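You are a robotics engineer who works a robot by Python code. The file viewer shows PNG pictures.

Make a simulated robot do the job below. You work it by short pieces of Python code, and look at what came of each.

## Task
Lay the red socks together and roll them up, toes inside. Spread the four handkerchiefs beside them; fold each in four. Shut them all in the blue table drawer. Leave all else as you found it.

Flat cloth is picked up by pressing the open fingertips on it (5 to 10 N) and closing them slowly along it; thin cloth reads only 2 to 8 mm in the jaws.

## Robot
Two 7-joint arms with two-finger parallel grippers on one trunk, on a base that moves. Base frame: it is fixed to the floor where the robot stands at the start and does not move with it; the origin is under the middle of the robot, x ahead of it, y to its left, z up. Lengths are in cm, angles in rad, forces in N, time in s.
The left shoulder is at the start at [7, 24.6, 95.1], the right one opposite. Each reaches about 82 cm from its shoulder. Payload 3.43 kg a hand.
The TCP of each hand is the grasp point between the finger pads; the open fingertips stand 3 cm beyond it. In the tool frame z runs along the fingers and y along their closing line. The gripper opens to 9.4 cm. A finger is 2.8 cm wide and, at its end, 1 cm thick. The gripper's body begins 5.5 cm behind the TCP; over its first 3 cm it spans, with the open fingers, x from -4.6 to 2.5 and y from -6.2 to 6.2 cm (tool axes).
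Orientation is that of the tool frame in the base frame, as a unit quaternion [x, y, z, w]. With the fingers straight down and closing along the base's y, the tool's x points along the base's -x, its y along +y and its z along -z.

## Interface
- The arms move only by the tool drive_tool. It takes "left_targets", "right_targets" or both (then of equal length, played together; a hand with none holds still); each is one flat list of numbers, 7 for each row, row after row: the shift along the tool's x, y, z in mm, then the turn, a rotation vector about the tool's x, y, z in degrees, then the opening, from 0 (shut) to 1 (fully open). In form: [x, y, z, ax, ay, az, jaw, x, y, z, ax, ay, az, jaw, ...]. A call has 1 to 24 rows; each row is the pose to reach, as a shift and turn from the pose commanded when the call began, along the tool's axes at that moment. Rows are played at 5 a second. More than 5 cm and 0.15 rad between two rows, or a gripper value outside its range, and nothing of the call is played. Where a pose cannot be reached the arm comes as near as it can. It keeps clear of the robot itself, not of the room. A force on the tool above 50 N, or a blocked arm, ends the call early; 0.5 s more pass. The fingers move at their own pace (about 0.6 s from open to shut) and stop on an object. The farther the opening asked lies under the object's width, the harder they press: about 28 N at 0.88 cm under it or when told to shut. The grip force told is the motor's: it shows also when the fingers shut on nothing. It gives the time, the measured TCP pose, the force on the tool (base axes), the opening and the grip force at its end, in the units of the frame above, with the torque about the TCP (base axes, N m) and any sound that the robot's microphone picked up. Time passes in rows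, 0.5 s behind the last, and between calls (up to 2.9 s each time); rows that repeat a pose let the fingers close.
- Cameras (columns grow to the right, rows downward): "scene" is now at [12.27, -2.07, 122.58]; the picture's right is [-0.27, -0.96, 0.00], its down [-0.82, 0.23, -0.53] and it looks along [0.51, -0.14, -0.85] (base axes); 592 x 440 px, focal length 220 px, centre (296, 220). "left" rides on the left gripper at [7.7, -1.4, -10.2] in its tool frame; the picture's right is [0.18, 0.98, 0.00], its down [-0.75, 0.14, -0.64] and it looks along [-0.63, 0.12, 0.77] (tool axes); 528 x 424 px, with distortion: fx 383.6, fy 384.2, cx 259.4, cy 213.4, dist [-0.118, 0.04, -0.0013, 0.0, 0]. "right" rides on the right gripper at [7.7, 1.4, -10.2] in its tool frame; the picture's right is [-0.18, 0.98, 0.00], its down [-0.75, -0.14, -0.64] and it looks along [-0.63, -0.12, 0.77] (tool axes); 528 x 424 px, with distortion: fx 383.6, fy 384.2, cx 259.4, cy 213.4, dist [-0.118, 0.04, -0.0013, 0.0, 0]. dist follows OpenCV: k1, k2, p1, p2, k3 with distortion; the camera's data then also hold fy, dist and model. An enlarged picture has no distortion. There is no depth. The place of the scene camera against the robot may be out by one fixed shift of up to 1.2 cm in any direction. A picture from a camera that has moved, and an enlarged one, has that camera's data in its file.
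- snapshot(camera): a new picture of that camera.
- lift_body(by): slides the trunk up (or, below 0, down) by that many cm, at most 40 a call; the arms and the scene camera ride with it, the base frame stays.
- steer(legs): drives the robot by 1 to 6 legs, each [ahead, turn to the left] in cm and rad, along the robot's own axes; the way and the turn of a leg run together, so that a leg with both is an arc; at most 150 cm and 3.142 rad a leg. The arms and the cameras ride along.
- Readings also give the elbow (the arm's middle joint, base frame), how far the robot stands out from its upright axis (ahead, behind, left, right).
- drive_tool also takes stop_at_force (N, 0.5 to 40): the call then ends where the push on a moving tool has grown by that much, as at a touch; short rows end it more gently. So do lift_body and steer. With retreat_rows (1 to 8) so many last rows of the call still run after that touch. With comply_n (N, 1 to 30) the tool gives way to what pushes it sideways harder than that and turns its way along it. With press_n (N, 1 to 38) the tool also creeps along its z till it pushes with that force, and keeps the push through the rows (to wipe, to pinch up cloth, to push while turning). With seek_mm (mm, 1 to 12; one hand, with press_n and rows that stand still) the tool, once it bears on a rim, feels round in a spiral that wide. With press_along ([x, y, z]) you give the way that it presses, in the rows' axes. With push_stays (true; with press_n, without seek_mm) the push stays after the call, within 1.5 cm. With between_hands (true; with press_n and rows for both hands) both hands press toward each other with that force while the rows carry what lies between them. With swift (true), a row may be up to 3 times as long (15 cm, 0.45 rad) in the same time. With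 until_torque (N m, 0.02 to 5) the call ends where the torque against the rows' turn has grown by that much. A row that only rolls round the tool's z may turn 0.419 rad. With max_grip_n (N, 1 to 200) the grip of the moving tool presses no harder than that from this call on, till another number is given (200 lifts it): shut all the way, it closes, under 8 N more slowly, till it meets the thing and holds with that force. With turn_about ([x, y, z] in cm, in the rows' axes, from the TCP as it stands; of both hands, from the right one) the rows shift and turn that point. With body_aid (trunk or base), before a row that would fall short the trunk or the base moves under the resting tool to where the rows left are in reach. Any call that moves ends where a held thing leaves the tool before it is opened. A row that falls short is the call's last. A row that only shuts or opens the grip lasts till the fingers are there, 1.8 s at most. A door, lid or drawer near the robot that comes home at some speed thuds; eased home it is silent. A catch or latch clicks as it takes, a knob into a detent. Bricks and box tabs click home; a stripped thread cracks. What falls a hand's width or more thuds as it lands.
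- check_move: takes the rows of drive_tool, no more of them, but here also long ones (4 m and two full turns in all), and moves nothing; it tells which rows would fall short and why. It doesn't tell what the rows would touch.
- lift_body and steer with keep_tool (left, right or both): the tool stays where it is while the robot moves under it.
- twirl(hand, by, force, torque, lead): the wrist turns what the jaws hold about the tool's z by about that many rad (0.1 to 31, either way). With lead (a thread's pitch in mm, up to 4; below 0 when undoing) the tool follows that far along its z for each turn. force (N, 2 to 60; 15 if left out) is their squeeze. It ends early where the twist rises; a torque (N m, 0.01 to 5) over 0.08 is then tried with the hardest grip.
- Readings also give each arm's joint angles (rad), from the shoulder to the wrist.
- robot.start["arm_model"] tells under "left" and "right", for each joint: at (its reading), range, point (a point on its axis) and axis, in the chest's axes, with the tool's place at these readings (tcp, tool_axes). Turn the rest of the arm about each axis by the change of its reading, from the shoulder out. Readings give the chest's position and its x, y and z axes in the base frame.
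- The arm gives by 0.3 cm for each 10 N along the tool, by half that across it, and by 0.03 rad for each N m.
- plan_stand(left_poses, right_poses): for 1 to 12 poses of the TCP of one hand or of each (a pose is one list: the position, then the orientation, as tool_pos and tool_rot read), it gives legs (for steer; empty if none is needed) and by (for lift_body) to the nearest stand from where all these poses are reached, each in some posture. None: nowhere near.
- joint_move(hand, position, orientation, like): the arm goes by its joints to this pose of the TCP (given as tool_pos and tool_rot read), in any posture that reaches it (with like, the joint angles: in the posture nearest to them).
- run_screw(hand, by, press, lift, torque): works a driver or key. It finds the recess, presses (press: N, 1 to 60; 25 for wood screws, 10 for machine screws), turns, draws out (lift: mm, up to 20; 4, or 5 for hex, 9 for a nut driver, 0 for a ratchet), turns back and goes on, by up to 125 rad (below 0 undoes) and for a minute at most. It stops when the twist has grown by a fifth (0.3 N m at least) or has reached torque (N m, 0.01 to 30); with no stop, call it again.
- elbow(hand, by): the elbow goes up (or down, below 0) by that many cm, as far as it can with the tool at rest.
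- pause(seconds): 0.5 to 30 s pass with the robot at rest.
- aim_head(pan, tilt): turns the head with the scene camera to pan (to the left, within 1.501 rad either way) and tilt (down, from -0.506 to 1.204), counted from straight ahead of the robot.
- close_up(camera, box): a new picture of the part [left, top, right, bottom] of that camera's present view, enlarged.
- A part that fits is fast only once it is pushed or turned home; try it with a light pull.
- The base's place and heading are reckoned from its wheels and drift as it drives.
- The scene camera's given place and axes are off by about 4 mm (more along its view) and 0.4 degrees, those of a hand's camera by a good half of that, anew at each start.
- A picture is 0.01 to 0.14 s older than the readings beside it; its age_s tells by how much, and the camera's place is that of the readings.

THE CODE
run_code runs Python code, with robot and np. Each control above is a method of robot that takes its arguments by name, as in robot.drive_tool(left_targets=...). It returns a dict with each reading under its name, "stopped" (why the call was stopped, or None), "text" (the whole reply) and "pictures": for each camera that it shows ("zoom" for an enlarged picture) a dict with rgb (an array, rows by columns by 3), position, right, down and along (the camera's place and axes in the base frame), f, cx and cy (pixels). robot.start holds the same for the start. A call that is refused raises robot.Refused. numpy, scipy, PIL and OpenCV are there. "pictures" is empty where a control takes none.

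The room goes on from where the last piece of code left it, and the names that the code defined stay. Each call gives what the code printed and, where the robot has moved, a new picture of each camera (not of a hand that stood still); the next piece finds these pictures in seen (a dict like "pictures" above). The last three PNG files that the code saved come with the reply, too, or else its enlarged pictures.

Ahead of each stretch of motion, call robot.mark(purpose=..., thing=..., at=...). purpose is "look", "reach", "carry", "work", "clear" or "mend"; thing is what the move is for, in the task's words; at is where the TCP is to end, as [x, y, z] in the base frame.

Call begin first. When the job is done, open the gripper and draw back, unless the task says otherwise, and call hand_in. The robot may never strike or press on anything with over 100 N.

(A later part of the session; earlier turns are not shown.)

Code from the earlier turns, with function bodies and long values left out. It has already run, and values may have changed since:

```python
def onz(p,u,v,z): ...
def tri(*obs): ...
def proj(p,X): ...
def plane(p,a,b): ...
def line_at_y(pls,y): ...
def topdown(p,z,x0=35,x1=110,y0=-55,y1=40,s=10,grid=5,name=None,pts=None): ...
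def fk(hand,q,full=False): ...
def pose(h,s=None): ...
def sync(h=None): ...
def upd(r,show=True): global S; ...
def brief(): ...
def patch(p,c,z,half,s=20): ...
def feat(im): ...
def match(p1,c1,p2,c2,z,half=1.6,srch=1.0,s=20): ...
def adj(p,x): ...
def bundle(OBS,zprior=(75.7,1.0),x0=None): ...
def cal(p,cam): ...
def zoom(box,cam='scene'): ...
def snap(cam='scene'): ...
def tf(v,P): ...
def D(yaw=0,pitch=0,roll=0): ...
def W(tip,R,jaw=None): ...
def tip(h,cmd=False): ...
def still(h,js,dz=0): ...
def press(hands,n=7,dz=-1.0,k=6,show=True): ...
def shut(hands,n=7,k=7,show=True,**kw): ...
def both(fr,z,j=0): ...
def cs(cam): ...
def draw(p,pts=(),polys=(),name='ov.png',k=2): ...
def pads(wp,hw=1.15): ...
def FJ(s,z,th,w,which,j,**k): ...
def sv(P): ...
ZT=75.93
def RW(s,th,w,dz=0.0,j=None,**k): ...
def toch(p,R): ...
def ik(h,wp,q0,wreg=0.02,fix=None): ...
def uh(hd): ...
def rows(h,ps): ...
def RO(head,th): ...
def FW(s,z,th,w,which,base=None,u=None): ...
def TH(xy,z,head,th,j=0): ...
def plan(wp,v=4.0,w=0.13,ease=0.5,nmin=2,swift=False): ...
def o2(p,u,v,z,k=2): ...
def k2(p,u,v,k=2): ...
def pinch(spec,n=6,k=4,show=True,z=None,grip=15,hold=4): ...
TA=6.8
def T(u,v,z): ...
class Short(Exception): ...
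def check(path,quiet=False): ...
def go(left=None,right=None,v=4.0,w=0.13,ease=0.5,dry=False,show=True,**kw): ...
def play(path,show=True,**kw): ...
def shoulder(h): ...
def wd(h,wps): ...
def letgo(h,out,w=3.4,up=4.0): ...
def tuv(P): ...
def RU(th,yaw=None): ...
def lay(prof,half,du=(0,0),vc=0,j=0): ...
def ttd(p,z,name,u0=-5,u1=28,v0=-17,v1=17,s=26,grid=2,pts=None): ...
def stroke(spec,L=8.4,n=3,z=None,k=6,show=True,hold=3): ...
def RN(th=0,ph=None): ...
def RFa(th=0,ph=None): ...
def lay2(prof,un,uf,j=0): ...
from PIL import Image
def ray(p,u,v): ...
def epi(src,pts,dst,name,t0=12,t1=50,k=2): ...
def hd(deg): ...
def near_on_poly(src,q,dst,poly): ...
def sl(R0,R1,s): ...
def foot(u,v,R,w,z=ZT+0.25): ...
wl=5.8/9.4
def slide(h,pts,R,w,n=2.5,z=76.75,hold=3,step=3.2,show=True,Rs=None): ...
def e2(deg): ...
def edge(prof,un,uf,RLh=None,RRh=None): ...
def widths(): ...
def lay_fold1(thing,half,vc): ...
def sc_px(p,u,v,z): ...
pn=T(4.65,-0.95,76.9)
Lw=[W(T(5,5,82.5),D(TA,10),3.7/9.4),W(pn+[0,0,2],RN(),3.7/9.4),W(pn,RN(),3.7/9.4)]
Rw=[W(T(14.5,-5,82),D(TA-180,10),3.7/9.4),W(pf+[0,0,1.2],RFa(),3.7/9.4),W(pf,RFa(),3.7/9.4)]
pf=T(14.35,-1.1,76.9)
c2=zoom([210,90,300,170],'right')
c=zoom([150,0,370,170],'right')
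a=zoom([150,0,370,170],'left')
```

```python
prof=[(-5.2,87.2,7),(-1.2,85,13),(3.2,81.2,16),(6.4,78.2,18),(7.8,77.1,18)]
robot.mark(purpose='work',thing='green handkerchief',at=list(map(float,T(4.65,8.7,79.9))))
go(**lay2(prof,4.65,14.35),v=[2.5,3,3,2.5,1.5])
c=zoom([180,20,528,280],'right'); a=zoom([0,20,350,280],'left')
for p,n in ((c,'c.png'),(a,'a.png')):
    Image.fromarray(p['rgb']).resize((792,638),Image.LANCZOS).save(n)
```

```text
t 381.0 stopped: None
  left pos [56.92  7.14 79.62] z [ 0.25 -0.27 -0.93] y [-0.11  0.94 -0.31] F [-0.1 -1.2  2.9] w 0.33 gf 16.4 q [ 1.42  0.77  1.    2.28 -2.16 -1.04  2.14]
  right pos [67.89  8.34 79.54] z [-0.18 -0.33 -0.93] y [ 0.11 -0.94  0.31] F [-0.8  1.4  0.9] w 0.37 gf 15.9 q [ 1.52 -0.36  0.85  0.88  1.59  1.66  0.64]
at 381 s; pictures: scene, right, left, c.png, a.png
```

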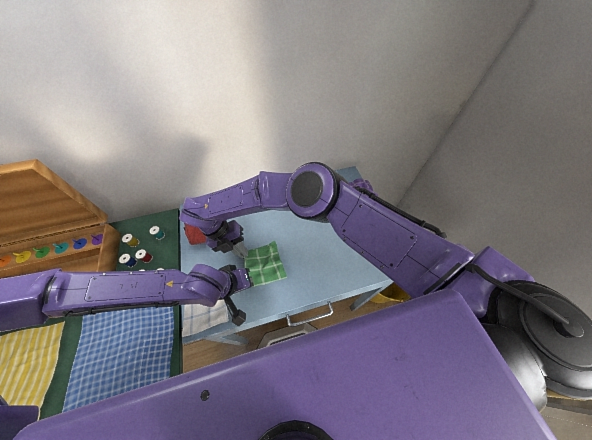

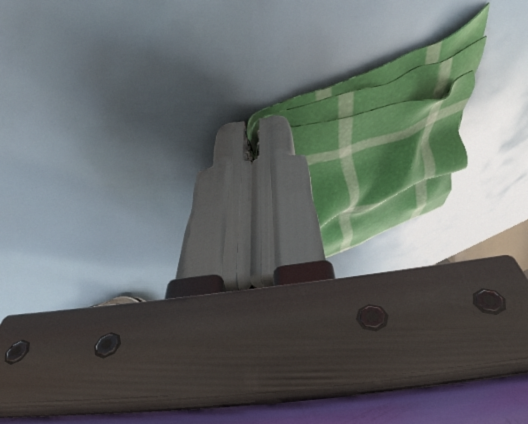

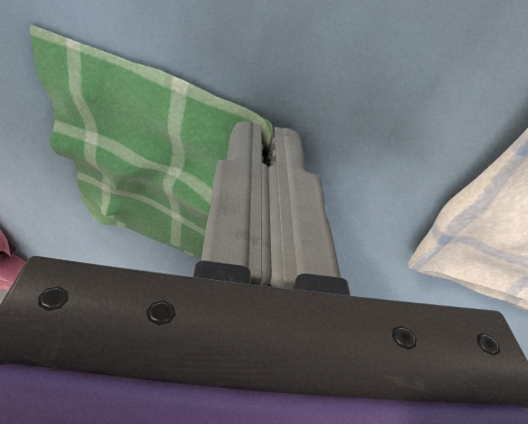

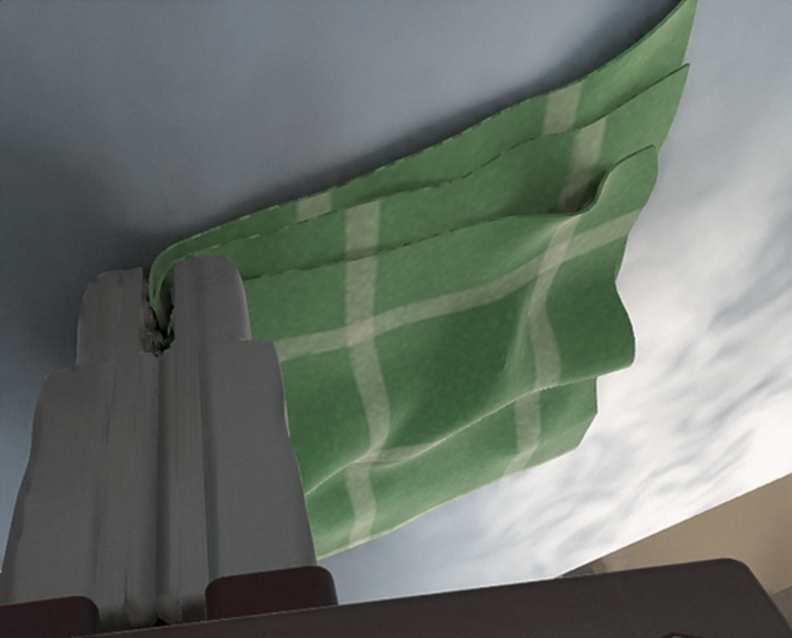

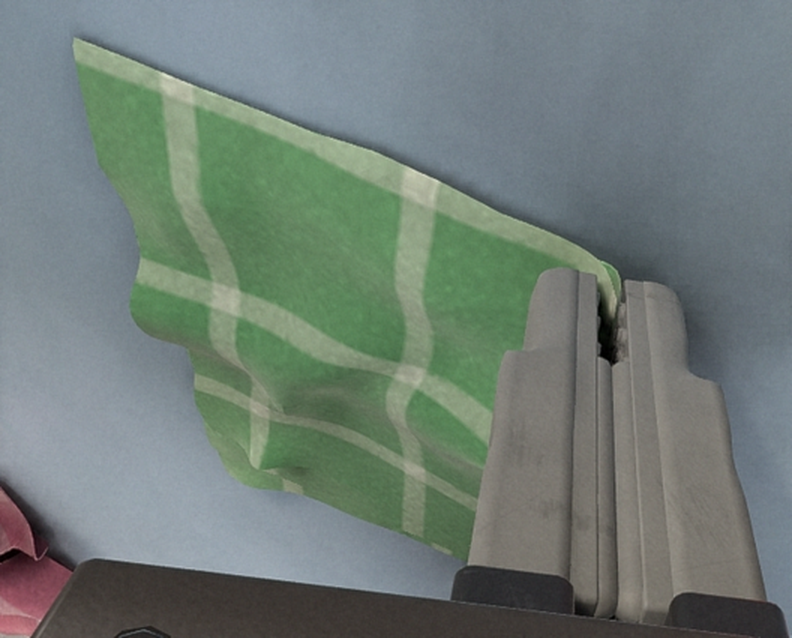

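```python
rel=lay2([(8.1,77.45,16,2.0),(9.2,78.05,12,3.6),(9.4,81.3,4,3.6)],4.65,14.35)
rel['left']+=[W(T(8,12.5,84),D(TA-45,3),5.8/9.4)]
rel['right']+=[W(T(15,-17,88),D(TA-130),3.4/9.4)]
robot.mark(purpose='clear',thing='green handkerchief',at=list(map(float,rel['left'][-1][0])))
go(**rel,v=[1,1,2.5,4.3],w=0.15)
b=zoom([235,228,315,303])
ttd(b,ZT+0.6,'m.png',u0=-1,u1=19,v0=-9,v1=15,s=36);
pz=zoom([322,170,394,226])
Image.fromarray(np.clip((pz['rgb']/255.)**0.7*255,0,255).astype(np.uint8)).resize((1184,880),Image.LANCZOS).save('b.png')
c=zoom([300,0,528,220],'right')
Image.fromarray(np.clip((c['rgb']/255.)**0.8*255,0,255).astype(np.uint8)).resize((1056,850),Image.LANCZOS).save('c.png')
```

```text
t 384.2 stopped: None
  left pos [60.31 11.53 86.66] z [ 0.05 -0.03 -1.  ] y [0.62 0.79 0.  ] F [0.3 0.  0.2] w 5.92 gf 0.1 q [ 1.72  0.74  1.06  2.21 -1.4  -1.34  1.09]
  right pos [ 71.   -17.13  90.63] z [-0.01 -0.   -1.  ] y [ 0.83 -0.55 -0.  ] F [-0.3  1.3 -0.8] w 3.59 gf 0.0 q [ 2.07  0.75  0.79  2.02  1.4   1.24 -0.14]
at 384 s; pictures: scene, right, left, m.png, b.png, c.png
```

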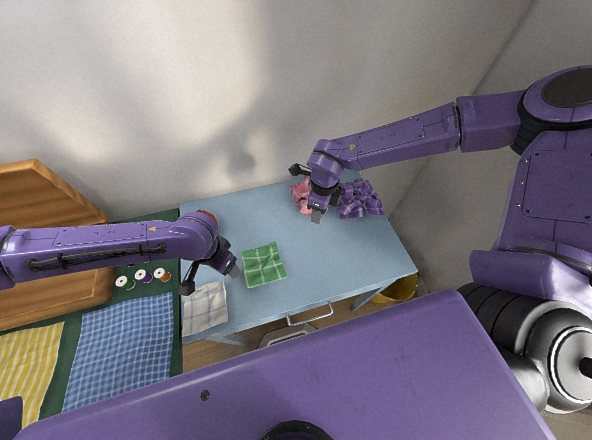

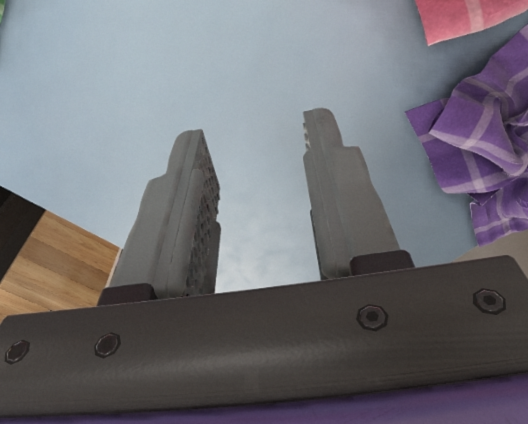

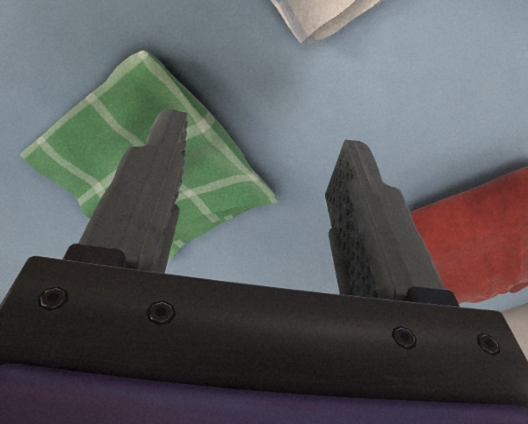

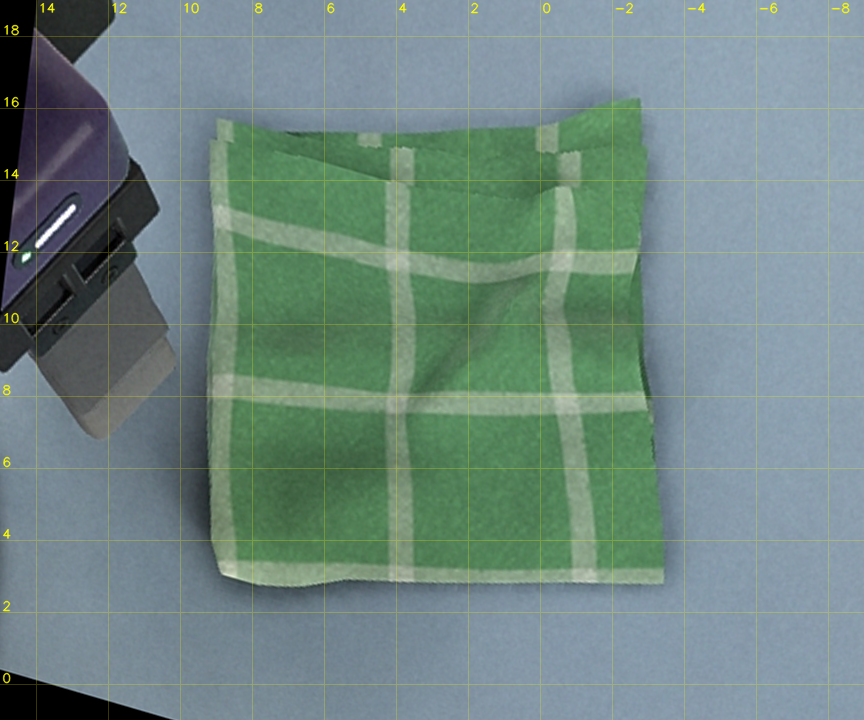

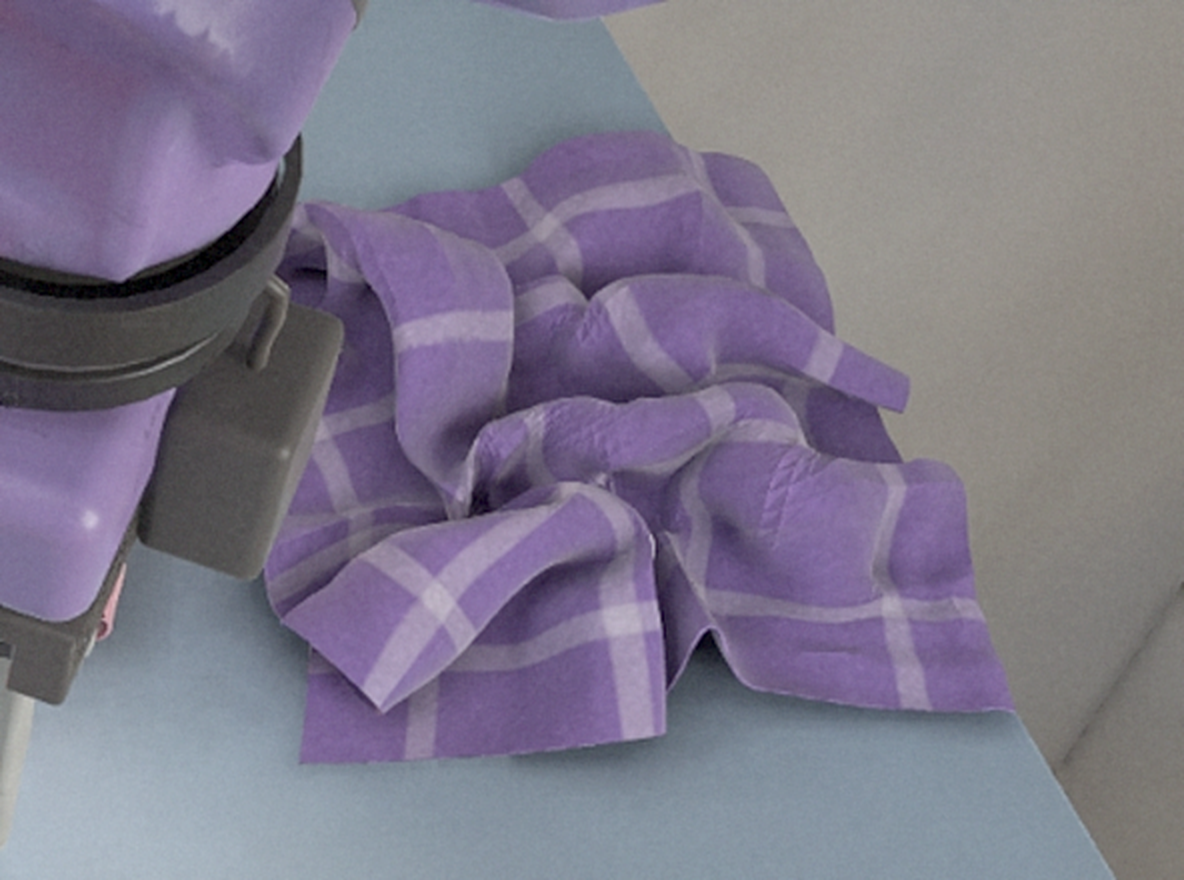

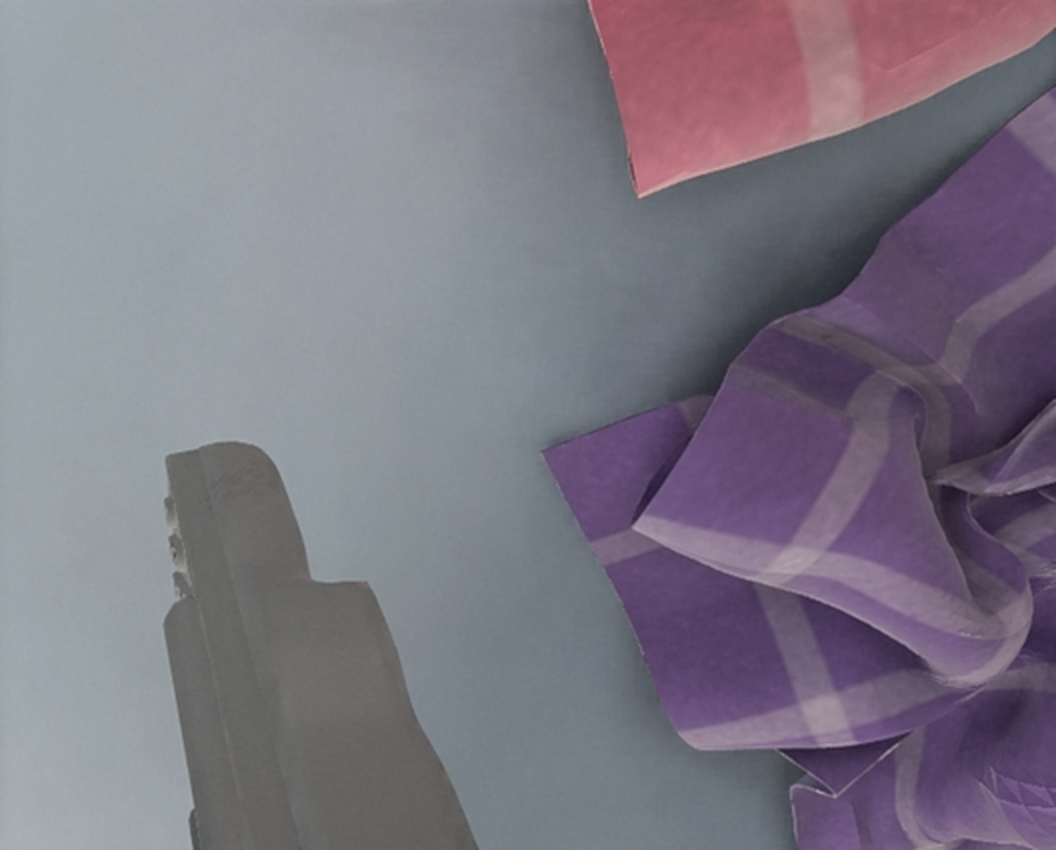

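```python
Lw=[W(T(8.8,8.2,80.5),D(TA-80),wl),W(T(8.8,6.9,77.3),RU(0),wl)]
Rw=[W(T(22,-11,88),D(TA-105),3.3/9.4),W(T(28,-7,86),RU(-8),3.3/9.4)]
robot.mark(purpose='reach',thing='green handkerchief',at=list(map(float,Lw[-1][0])))
go(left=Lw,right=Rw,v=[4,2.5],w=0.15,show=False)
robot.mark(purpose='carry',thing='green handkerchief',at=list(map(float,T(14.3,25.3,79.5))))
slide('left',[(8.8,6.9),(12.6,9.8),(14.3,13.2),(14.3,25.3)],RU(0),wl)
kz=zoom([280,168,345,222])
Image.fromarray(np.clip((kz['rgb']/255.)**0.9*255,0,255).astype(np.uint8)).resize((1184,880),Image.LANCZOS).save('b.png')
b=zoom([170,195,270,345])
ttd(b,ZT+0.5,'m.png',u0=-8,u1=36,v0=8,v1=32,s=20);
```

```text
t 390.0 stopped: None
  left pos [65.16 24.85 79.24] z [ 0. -0. -1.] y [0.99 0.12 0.  ] F [ 0.8 -0.6  2.6] w 5.81 gf 0.1 q [ 1.6   0.95  0.97  1.93 -1.44 -1.2  -0.2 ]
  right pos [82.35 -5.84 88.5 ] z [ 0.13  0.02 -0.99] y [0.99 0.12 0.13] F [-0.3  1.1 -0.9] w 3.29 gf 0.0 q [ 1.83  0.31  0.93  1.44  1.48  1.17 -0.87]
at 390 s; pictures: scene, right, left, b.png, m.png
```

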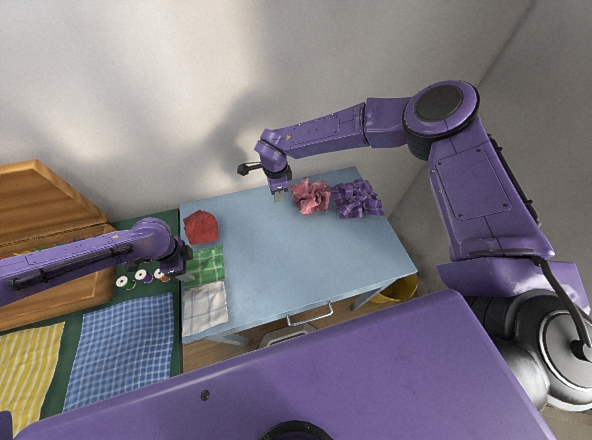

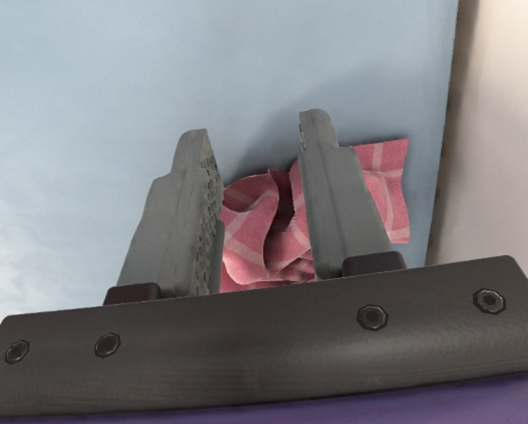

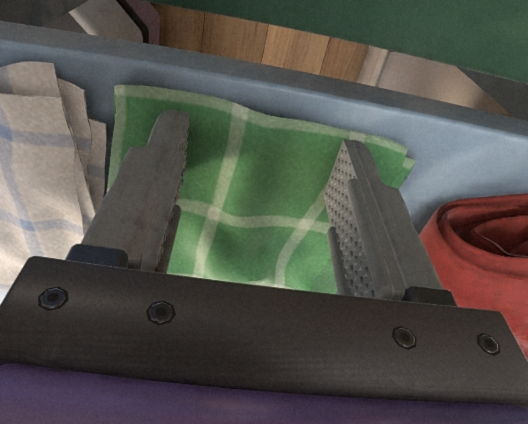

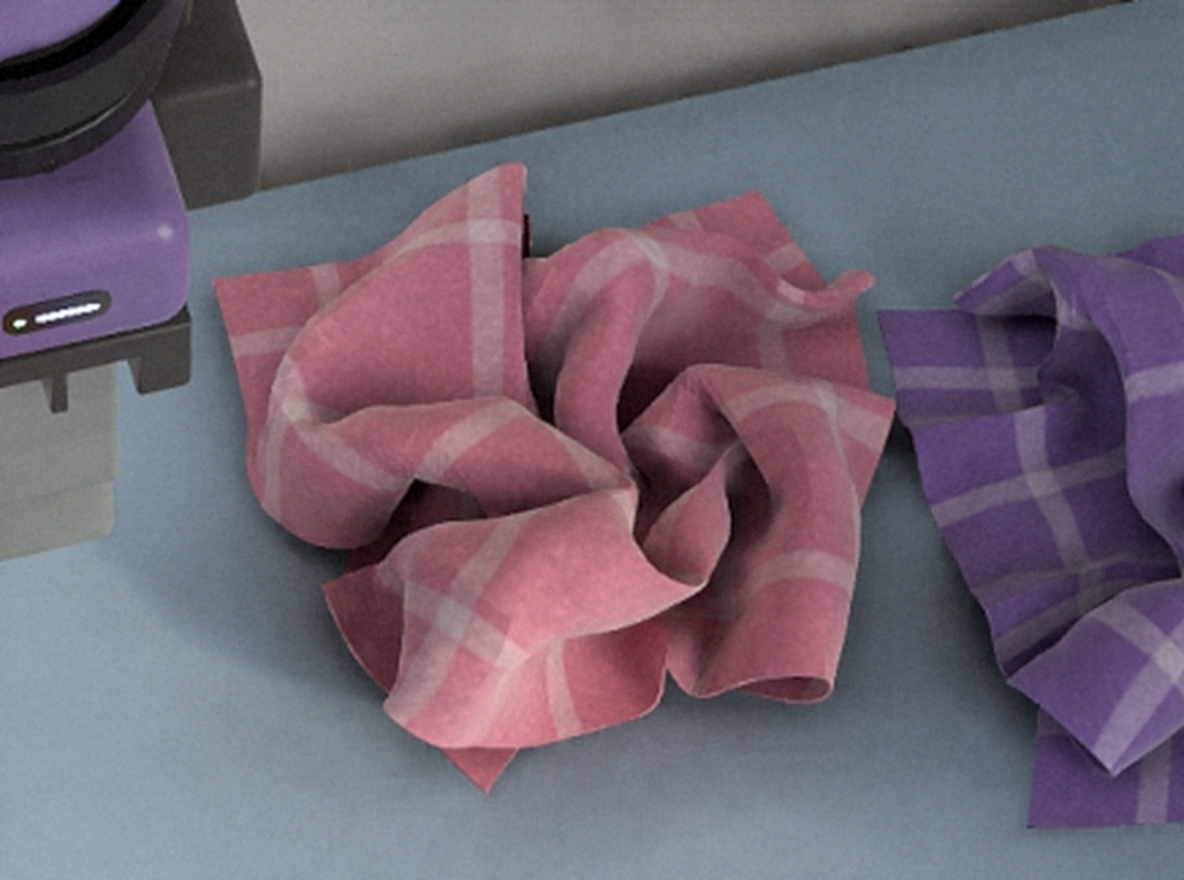

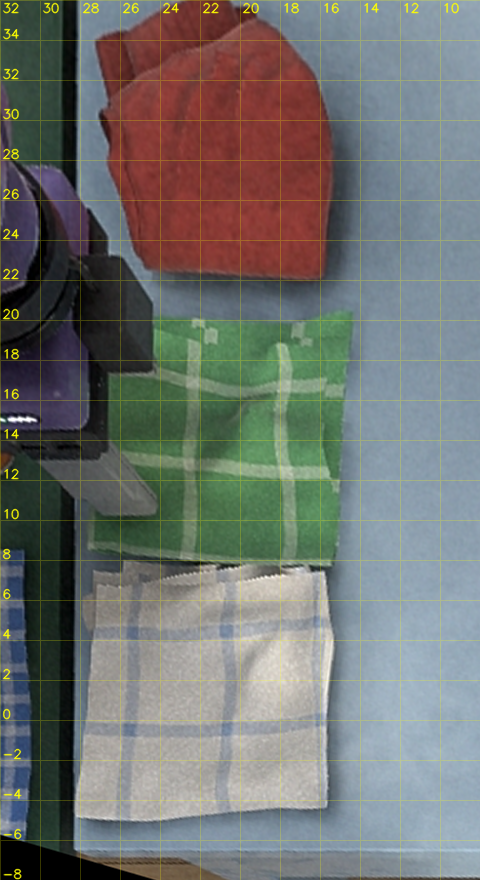

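```python
c=zoom([200,90,480,310],'right')
Image.fromarray(c['rgb']).resize((1056,850),Image.LANCZOS).save('c.png')
epi(kz,[(215,280),(234,345),(250,470),(320,267),(290,408),(522,165),(268,510)],c,'e2.png',t0=76,t1=92)
for q in [(215,280),(234,345),(250,470),(320,267),(487,790),(760,192),(880,311),(1030,826)]: print(q,np.round(tuv(o2(kz,*q,ZT+0.2)),2))
```

```text
(215, 280) [ 38.78 -13.98  76.13]
(234, 345) [ 36.69 -13.88  76.13]
(250, 470) [ 32.93 -13.24  76.13]
(320, 267) [ 38.46 -16.57  76.13]
(487, 790) [ 22.81 -15.92  76.13]
(760, 192) [ 37.71 -27.8   76.13]
(880, 311) [ 33.29 -29.31  76.13]
(1030, 826) [ 18.52 -27.25  76.13]
at 390 s; pictures: c.png, e2.png
```

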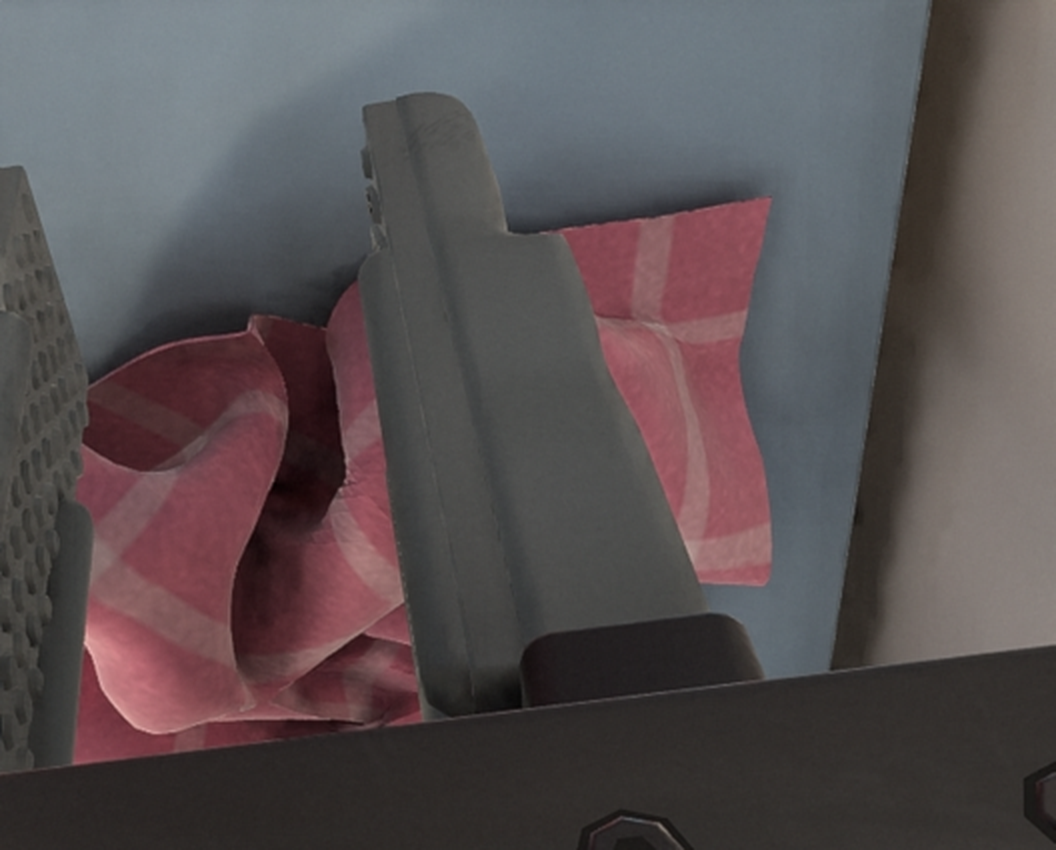

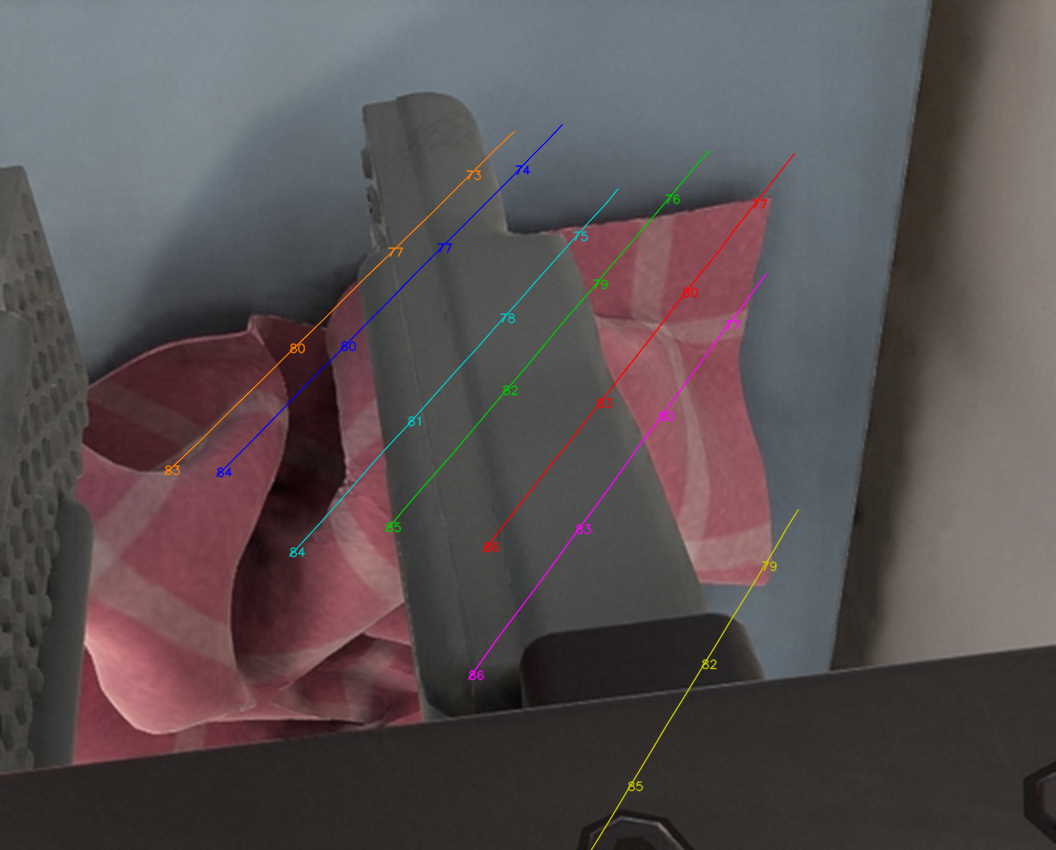

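```python
wq=3.2/9.4
def zl(th,w=3.2): return ZT+0.35+(w/2+0.9)*np.sin(np.radians(abs(th)))
Lw=[W(T(14.3,25,80),RU(0),wl),W(T(13,14,85),RU(0),3.3/9.4)]
Rw=[W(T(35.2,-13.8,82),RU(-14),wq),W(T(35.7,-14.85,zl(14)+0.5),RU(-14),wq)]
robot.mark(purpose='reach',thing='pink handkerchief',at=list(map(float,Rw[-1][0])))
go(left=Lw,right=Rw,v=[3,2],w=0.15,show=False)
ps=[W(T(35.7,-14.85,zl(14)-0.01*i),RU(-14),wq) for i in range(3)]
for s in (0.12,0.3,0.5,0.7,0.88,1.0):
    th=-14*(1-s**1.5)
    ps.append(W(T(35.7-3.6*s,-14.85+7*s,zl(th)-0.03),RU(th),wq))
path={'right':ps}
if check(path,True)['ok']:
    robot.mark(purpose='carry',thing='pink handkerchief',at=list(map(float,ps[-1][0])))
    play(path,True,press_n=3)
c=zoom([100,30,440,290],'right')
Image.fromarray(c['rgb']).resize((1056,850),Image.LANCZOS).save('c.png')
kz=zoom([262,172,342,232])
Image.fromarray(kz['rgb']).resize((1184,880),Image.LANCZOS).save('b.png')
```

```text
t 395.2 stopped: None
  left pos [65.15 13.4  87.84] z [ 0. -0. -1.] y [0.99 0.12 0.  ] F [0.9 1.  0. ] w 3.18 gf 0.0 q [ 1.76  0.7   1.06  2.03 -1.22 -1.37  0.12]
  right pos [86.79 -6.09 79.07] z [-0.01 -0.   -1.  ] y [ 0.99  0.12 -0.01] F [-0.4  0.2  0.8] w 3.29 gf 0.0 q [ 1.5   0.11  0.96  0.83  1.61  1.27 -1.28]
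at 395 s; pictures: scene, right, left, c.png, b.png
```

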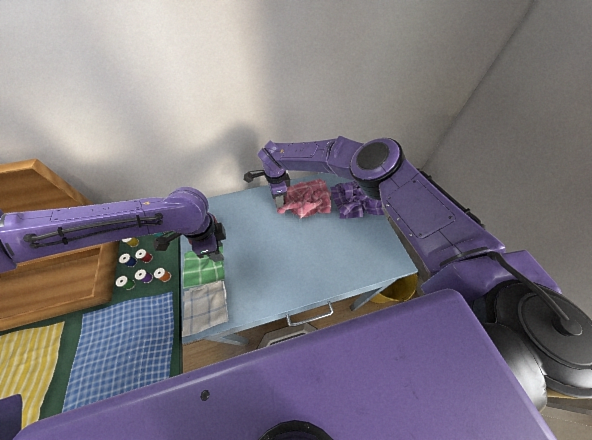

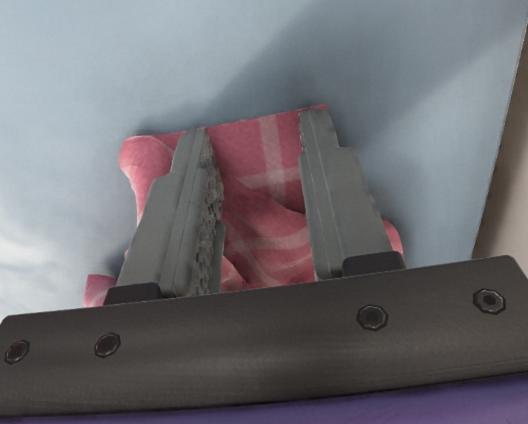

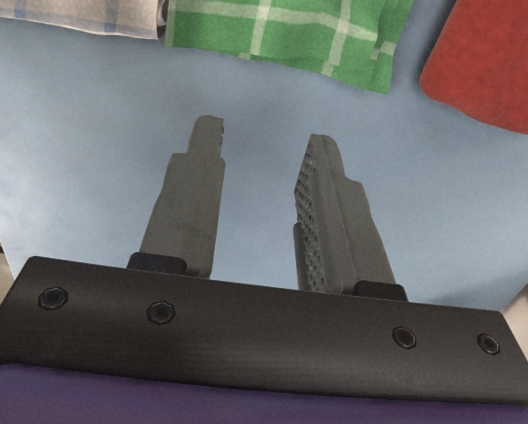

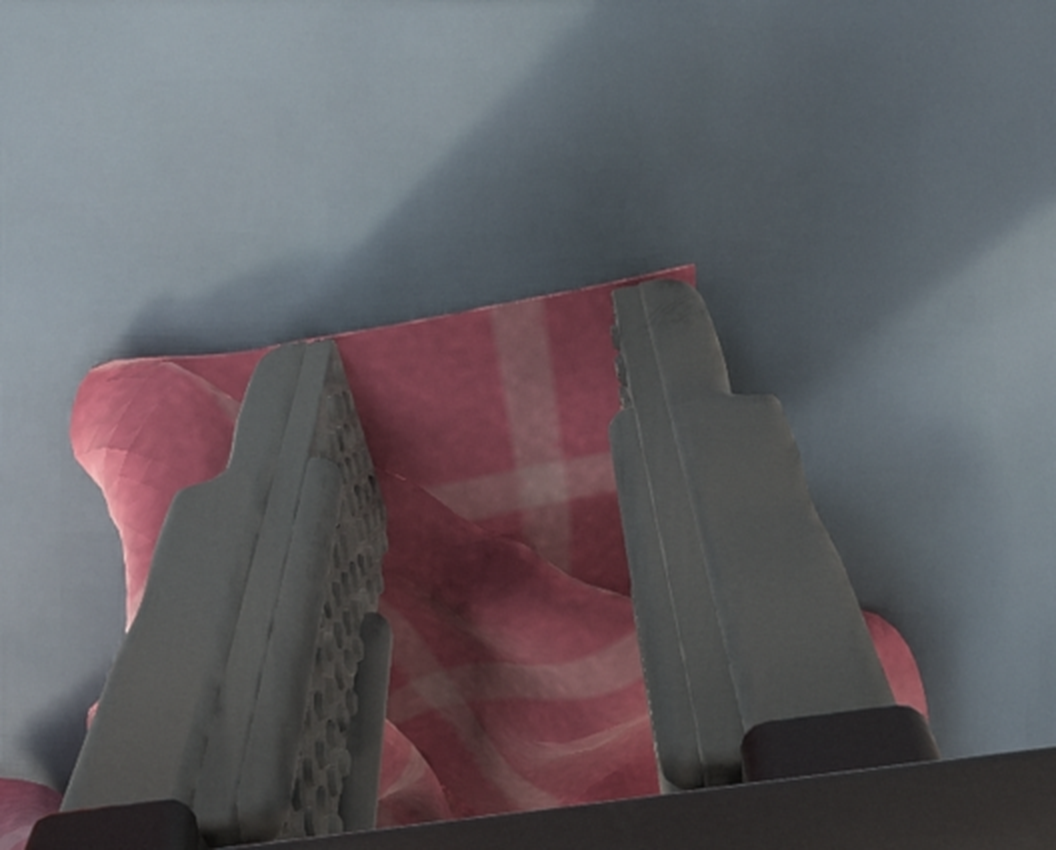

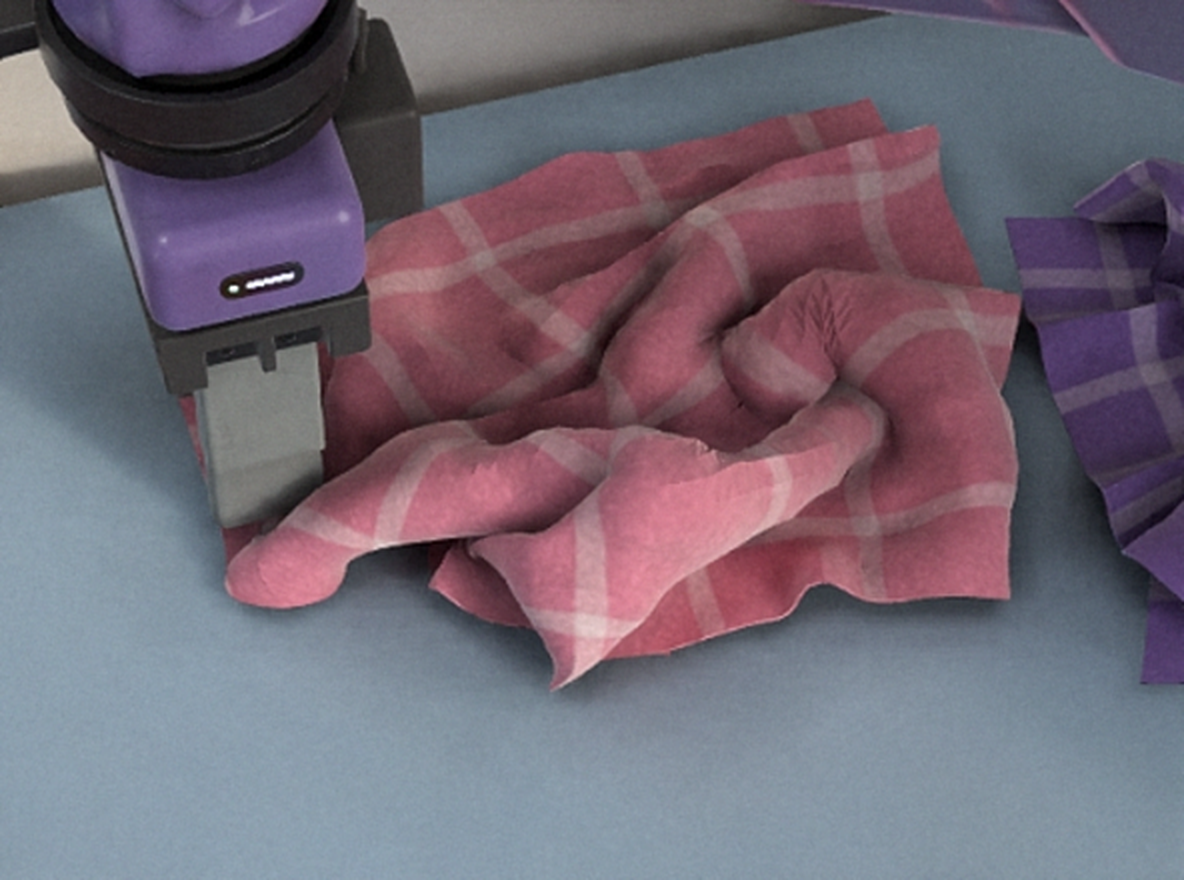

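```python
pk=tip('right'); print(tuv(pk))
robot.mark(purpose='reach',thing='pink handkerchief',at=list(map(float,pose('right')[0])))
pinch({'right':(T(32.1,-7.85,76.2),RU(0),3.2,(0,0))},n=8,k=5,z=ZT+0.15,hold=3)
if widths()[1]>0.12:
    Rw=[W(T(31.6,-6,78.5),RU(0),0),W(T(29.5,1,80.5),RU(0,TA-85),0),W(T(25.5,8.5,81),RU(0,TA-75),0)]
    robot.mark(purpose='carry',thing='pink handkerchief',at=list(map(float,Rw[-1][0])))
    go(right=Rw,v=[2,3.5,3.5],w=0.15)
b=zoom([225,175,335,260])
Image.fromarray(b['rgb']).resize((1184,880),Image.LANCZOS).save('b.png')
ttd(b,ZT+0.5,'m.png',u0=8,u1=40,v0=-24,v1=14,s=26);
```

```text
[32.05 -7.95 76.07]
t 398.8 stopped: None
  left pos [65.09 13.45 87.94] z [ 0.01 -0.   -1.  ] y [0.99 0.12 0.01] F [ 0.7  0.6 -0.2] w 3.18 gf 0.1 q [ 1.76  0.7   1.06  2.03 -1.22 -1.37  0.12]
  right pos [86.84 -6.01 79.06] z [ 0.  0. -1.] y [0.99 0.12 0.  ] F [-0.5  0.4  7.5] w 0.22 gf 14.1 q [ 1.49  0.1   0.96  0.83  1.61  1.26 -1.27]
t 401.0 stopped: None
  left pos [65.2  13.45 87.88] z [ 0. -0. -1.] y [0.99 0.12 0.  ] F [1.2 0.5 0.3] w 3.18 gf 0.1 q [ 1.77  0.7   1.06  2.03 -1.22 -1.37  0.12]
  right pos [78.25  9.4  83.6 ] z [ 0.  0. -1.] y [0.93 0.38 0.  ] F [ 0.   0.5 -1.2] w 0.22 gf 14.7 q [ 1.58 -0.17  1.01  0.91  1.56  1.34 -1.22]
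at 401 s; pictures: scene, right, b.png, m.png
```

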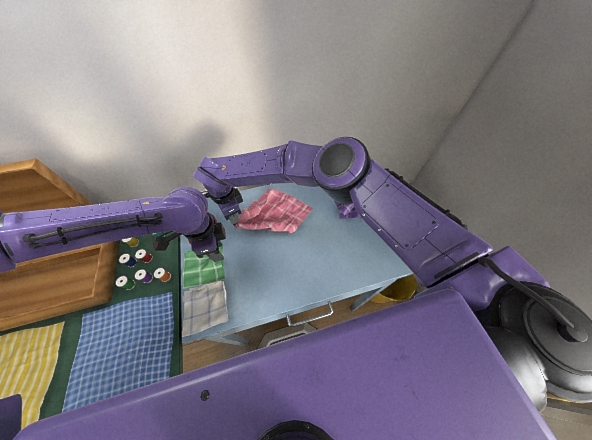

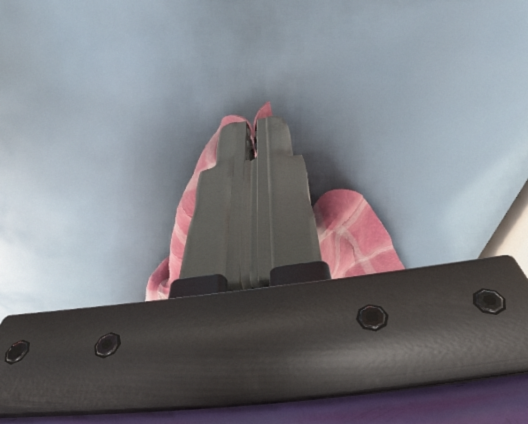

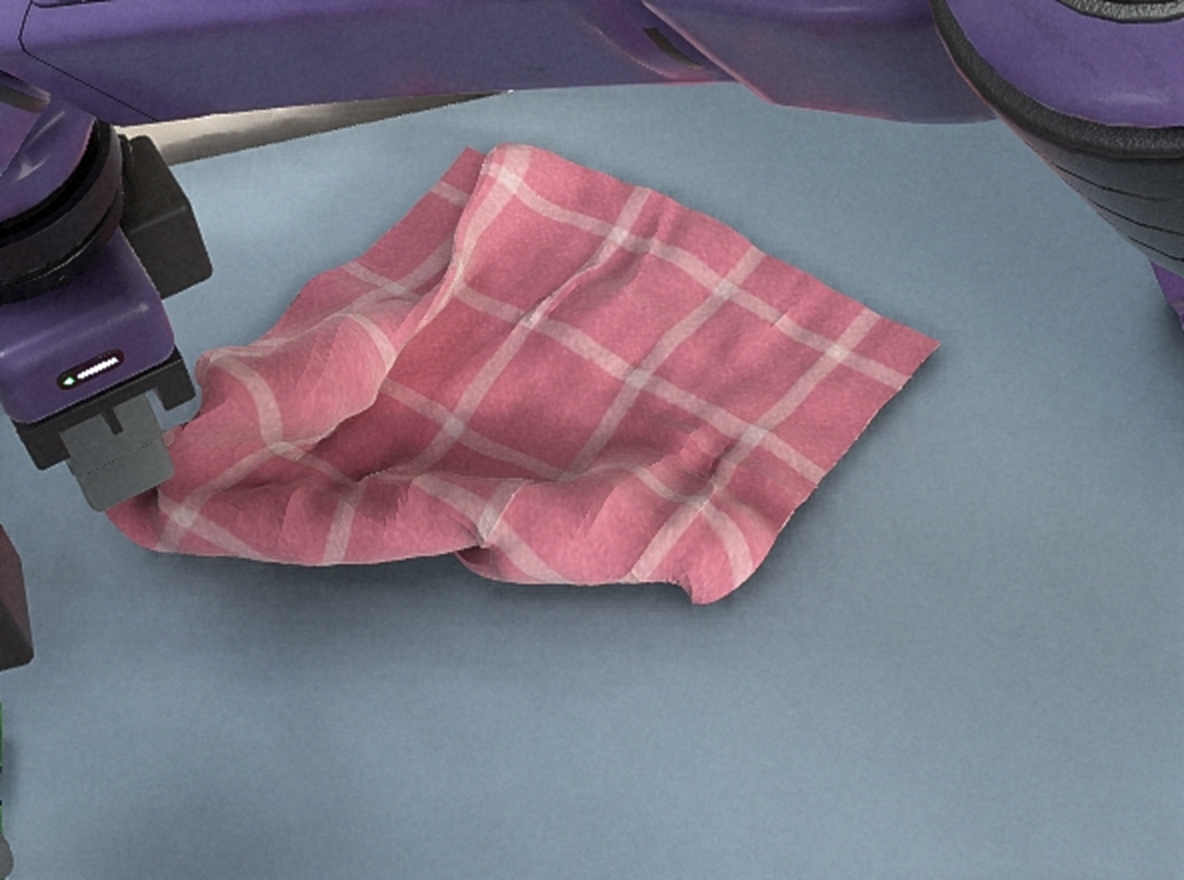

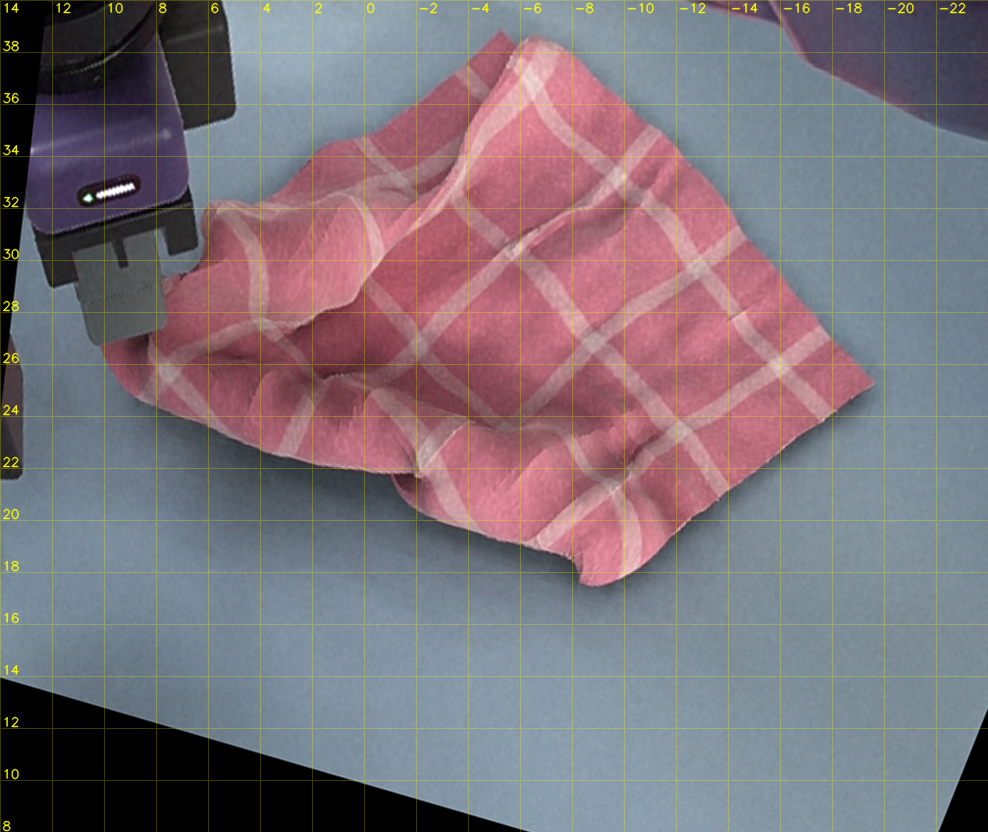

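```python
Rw=[W(T(24,4,90),RU(0,TA-70),0),W(T(21,-4,101),RU(0,TA-62),0),W(T(20,-8,108.5),RU(0,TA-55),0)]
Lw=[W(T(10.5,13.5,87),D(TA-80,20),4.0/9.4),W(T(10.5,9,90),D(TA-65,58),4.0/9.4),W(T(12.5,2.5,91),D(TA-55,85),4.0/9.4)]
robot.mark(purpose='work',thing='pink handkerchief',at=list(map(float,Rw[-1][0])))
go(left=Lw,right=Rw,v=4,w=0.15)
b=zoom([245,145,335,245]); a=zoom([90,0,430,270],'left')
for p,n in ((b,'b.png'),(a,'a.png')):
    im=Image.fromarray(np.clip((p['rgb']/255.)**0.8*255,0,255).astype(np.uint8)); im.resize((im.size[0]*2,im.size[1]*2),Image.LANCZOS).save(n)
```

```text
t 404.1 stopped: None
  left pos [64.07  4.24 91.07] z [ 0.67 -0.74 -0.09] y [0.74 0.67 0.  ] F [-1.5 -2.5 -2.6] w 4.0 gf 0.1 q [-0.03  0.87  2.37  2.23 -2.88 -0.05  0.32]
  right pos [ 74.78  -7.61 111.11] z [ 0.  0. -1.] y [0.74 0.67 0.  ] F [ 0.   1.4 -1.7] w 0.22 gf 14.5 q [ 2.28  0.48  1.08  1.67  1.66  1.71 -1.73]
at 406 s; pictures: scene, right, left, b.png, a.png
```

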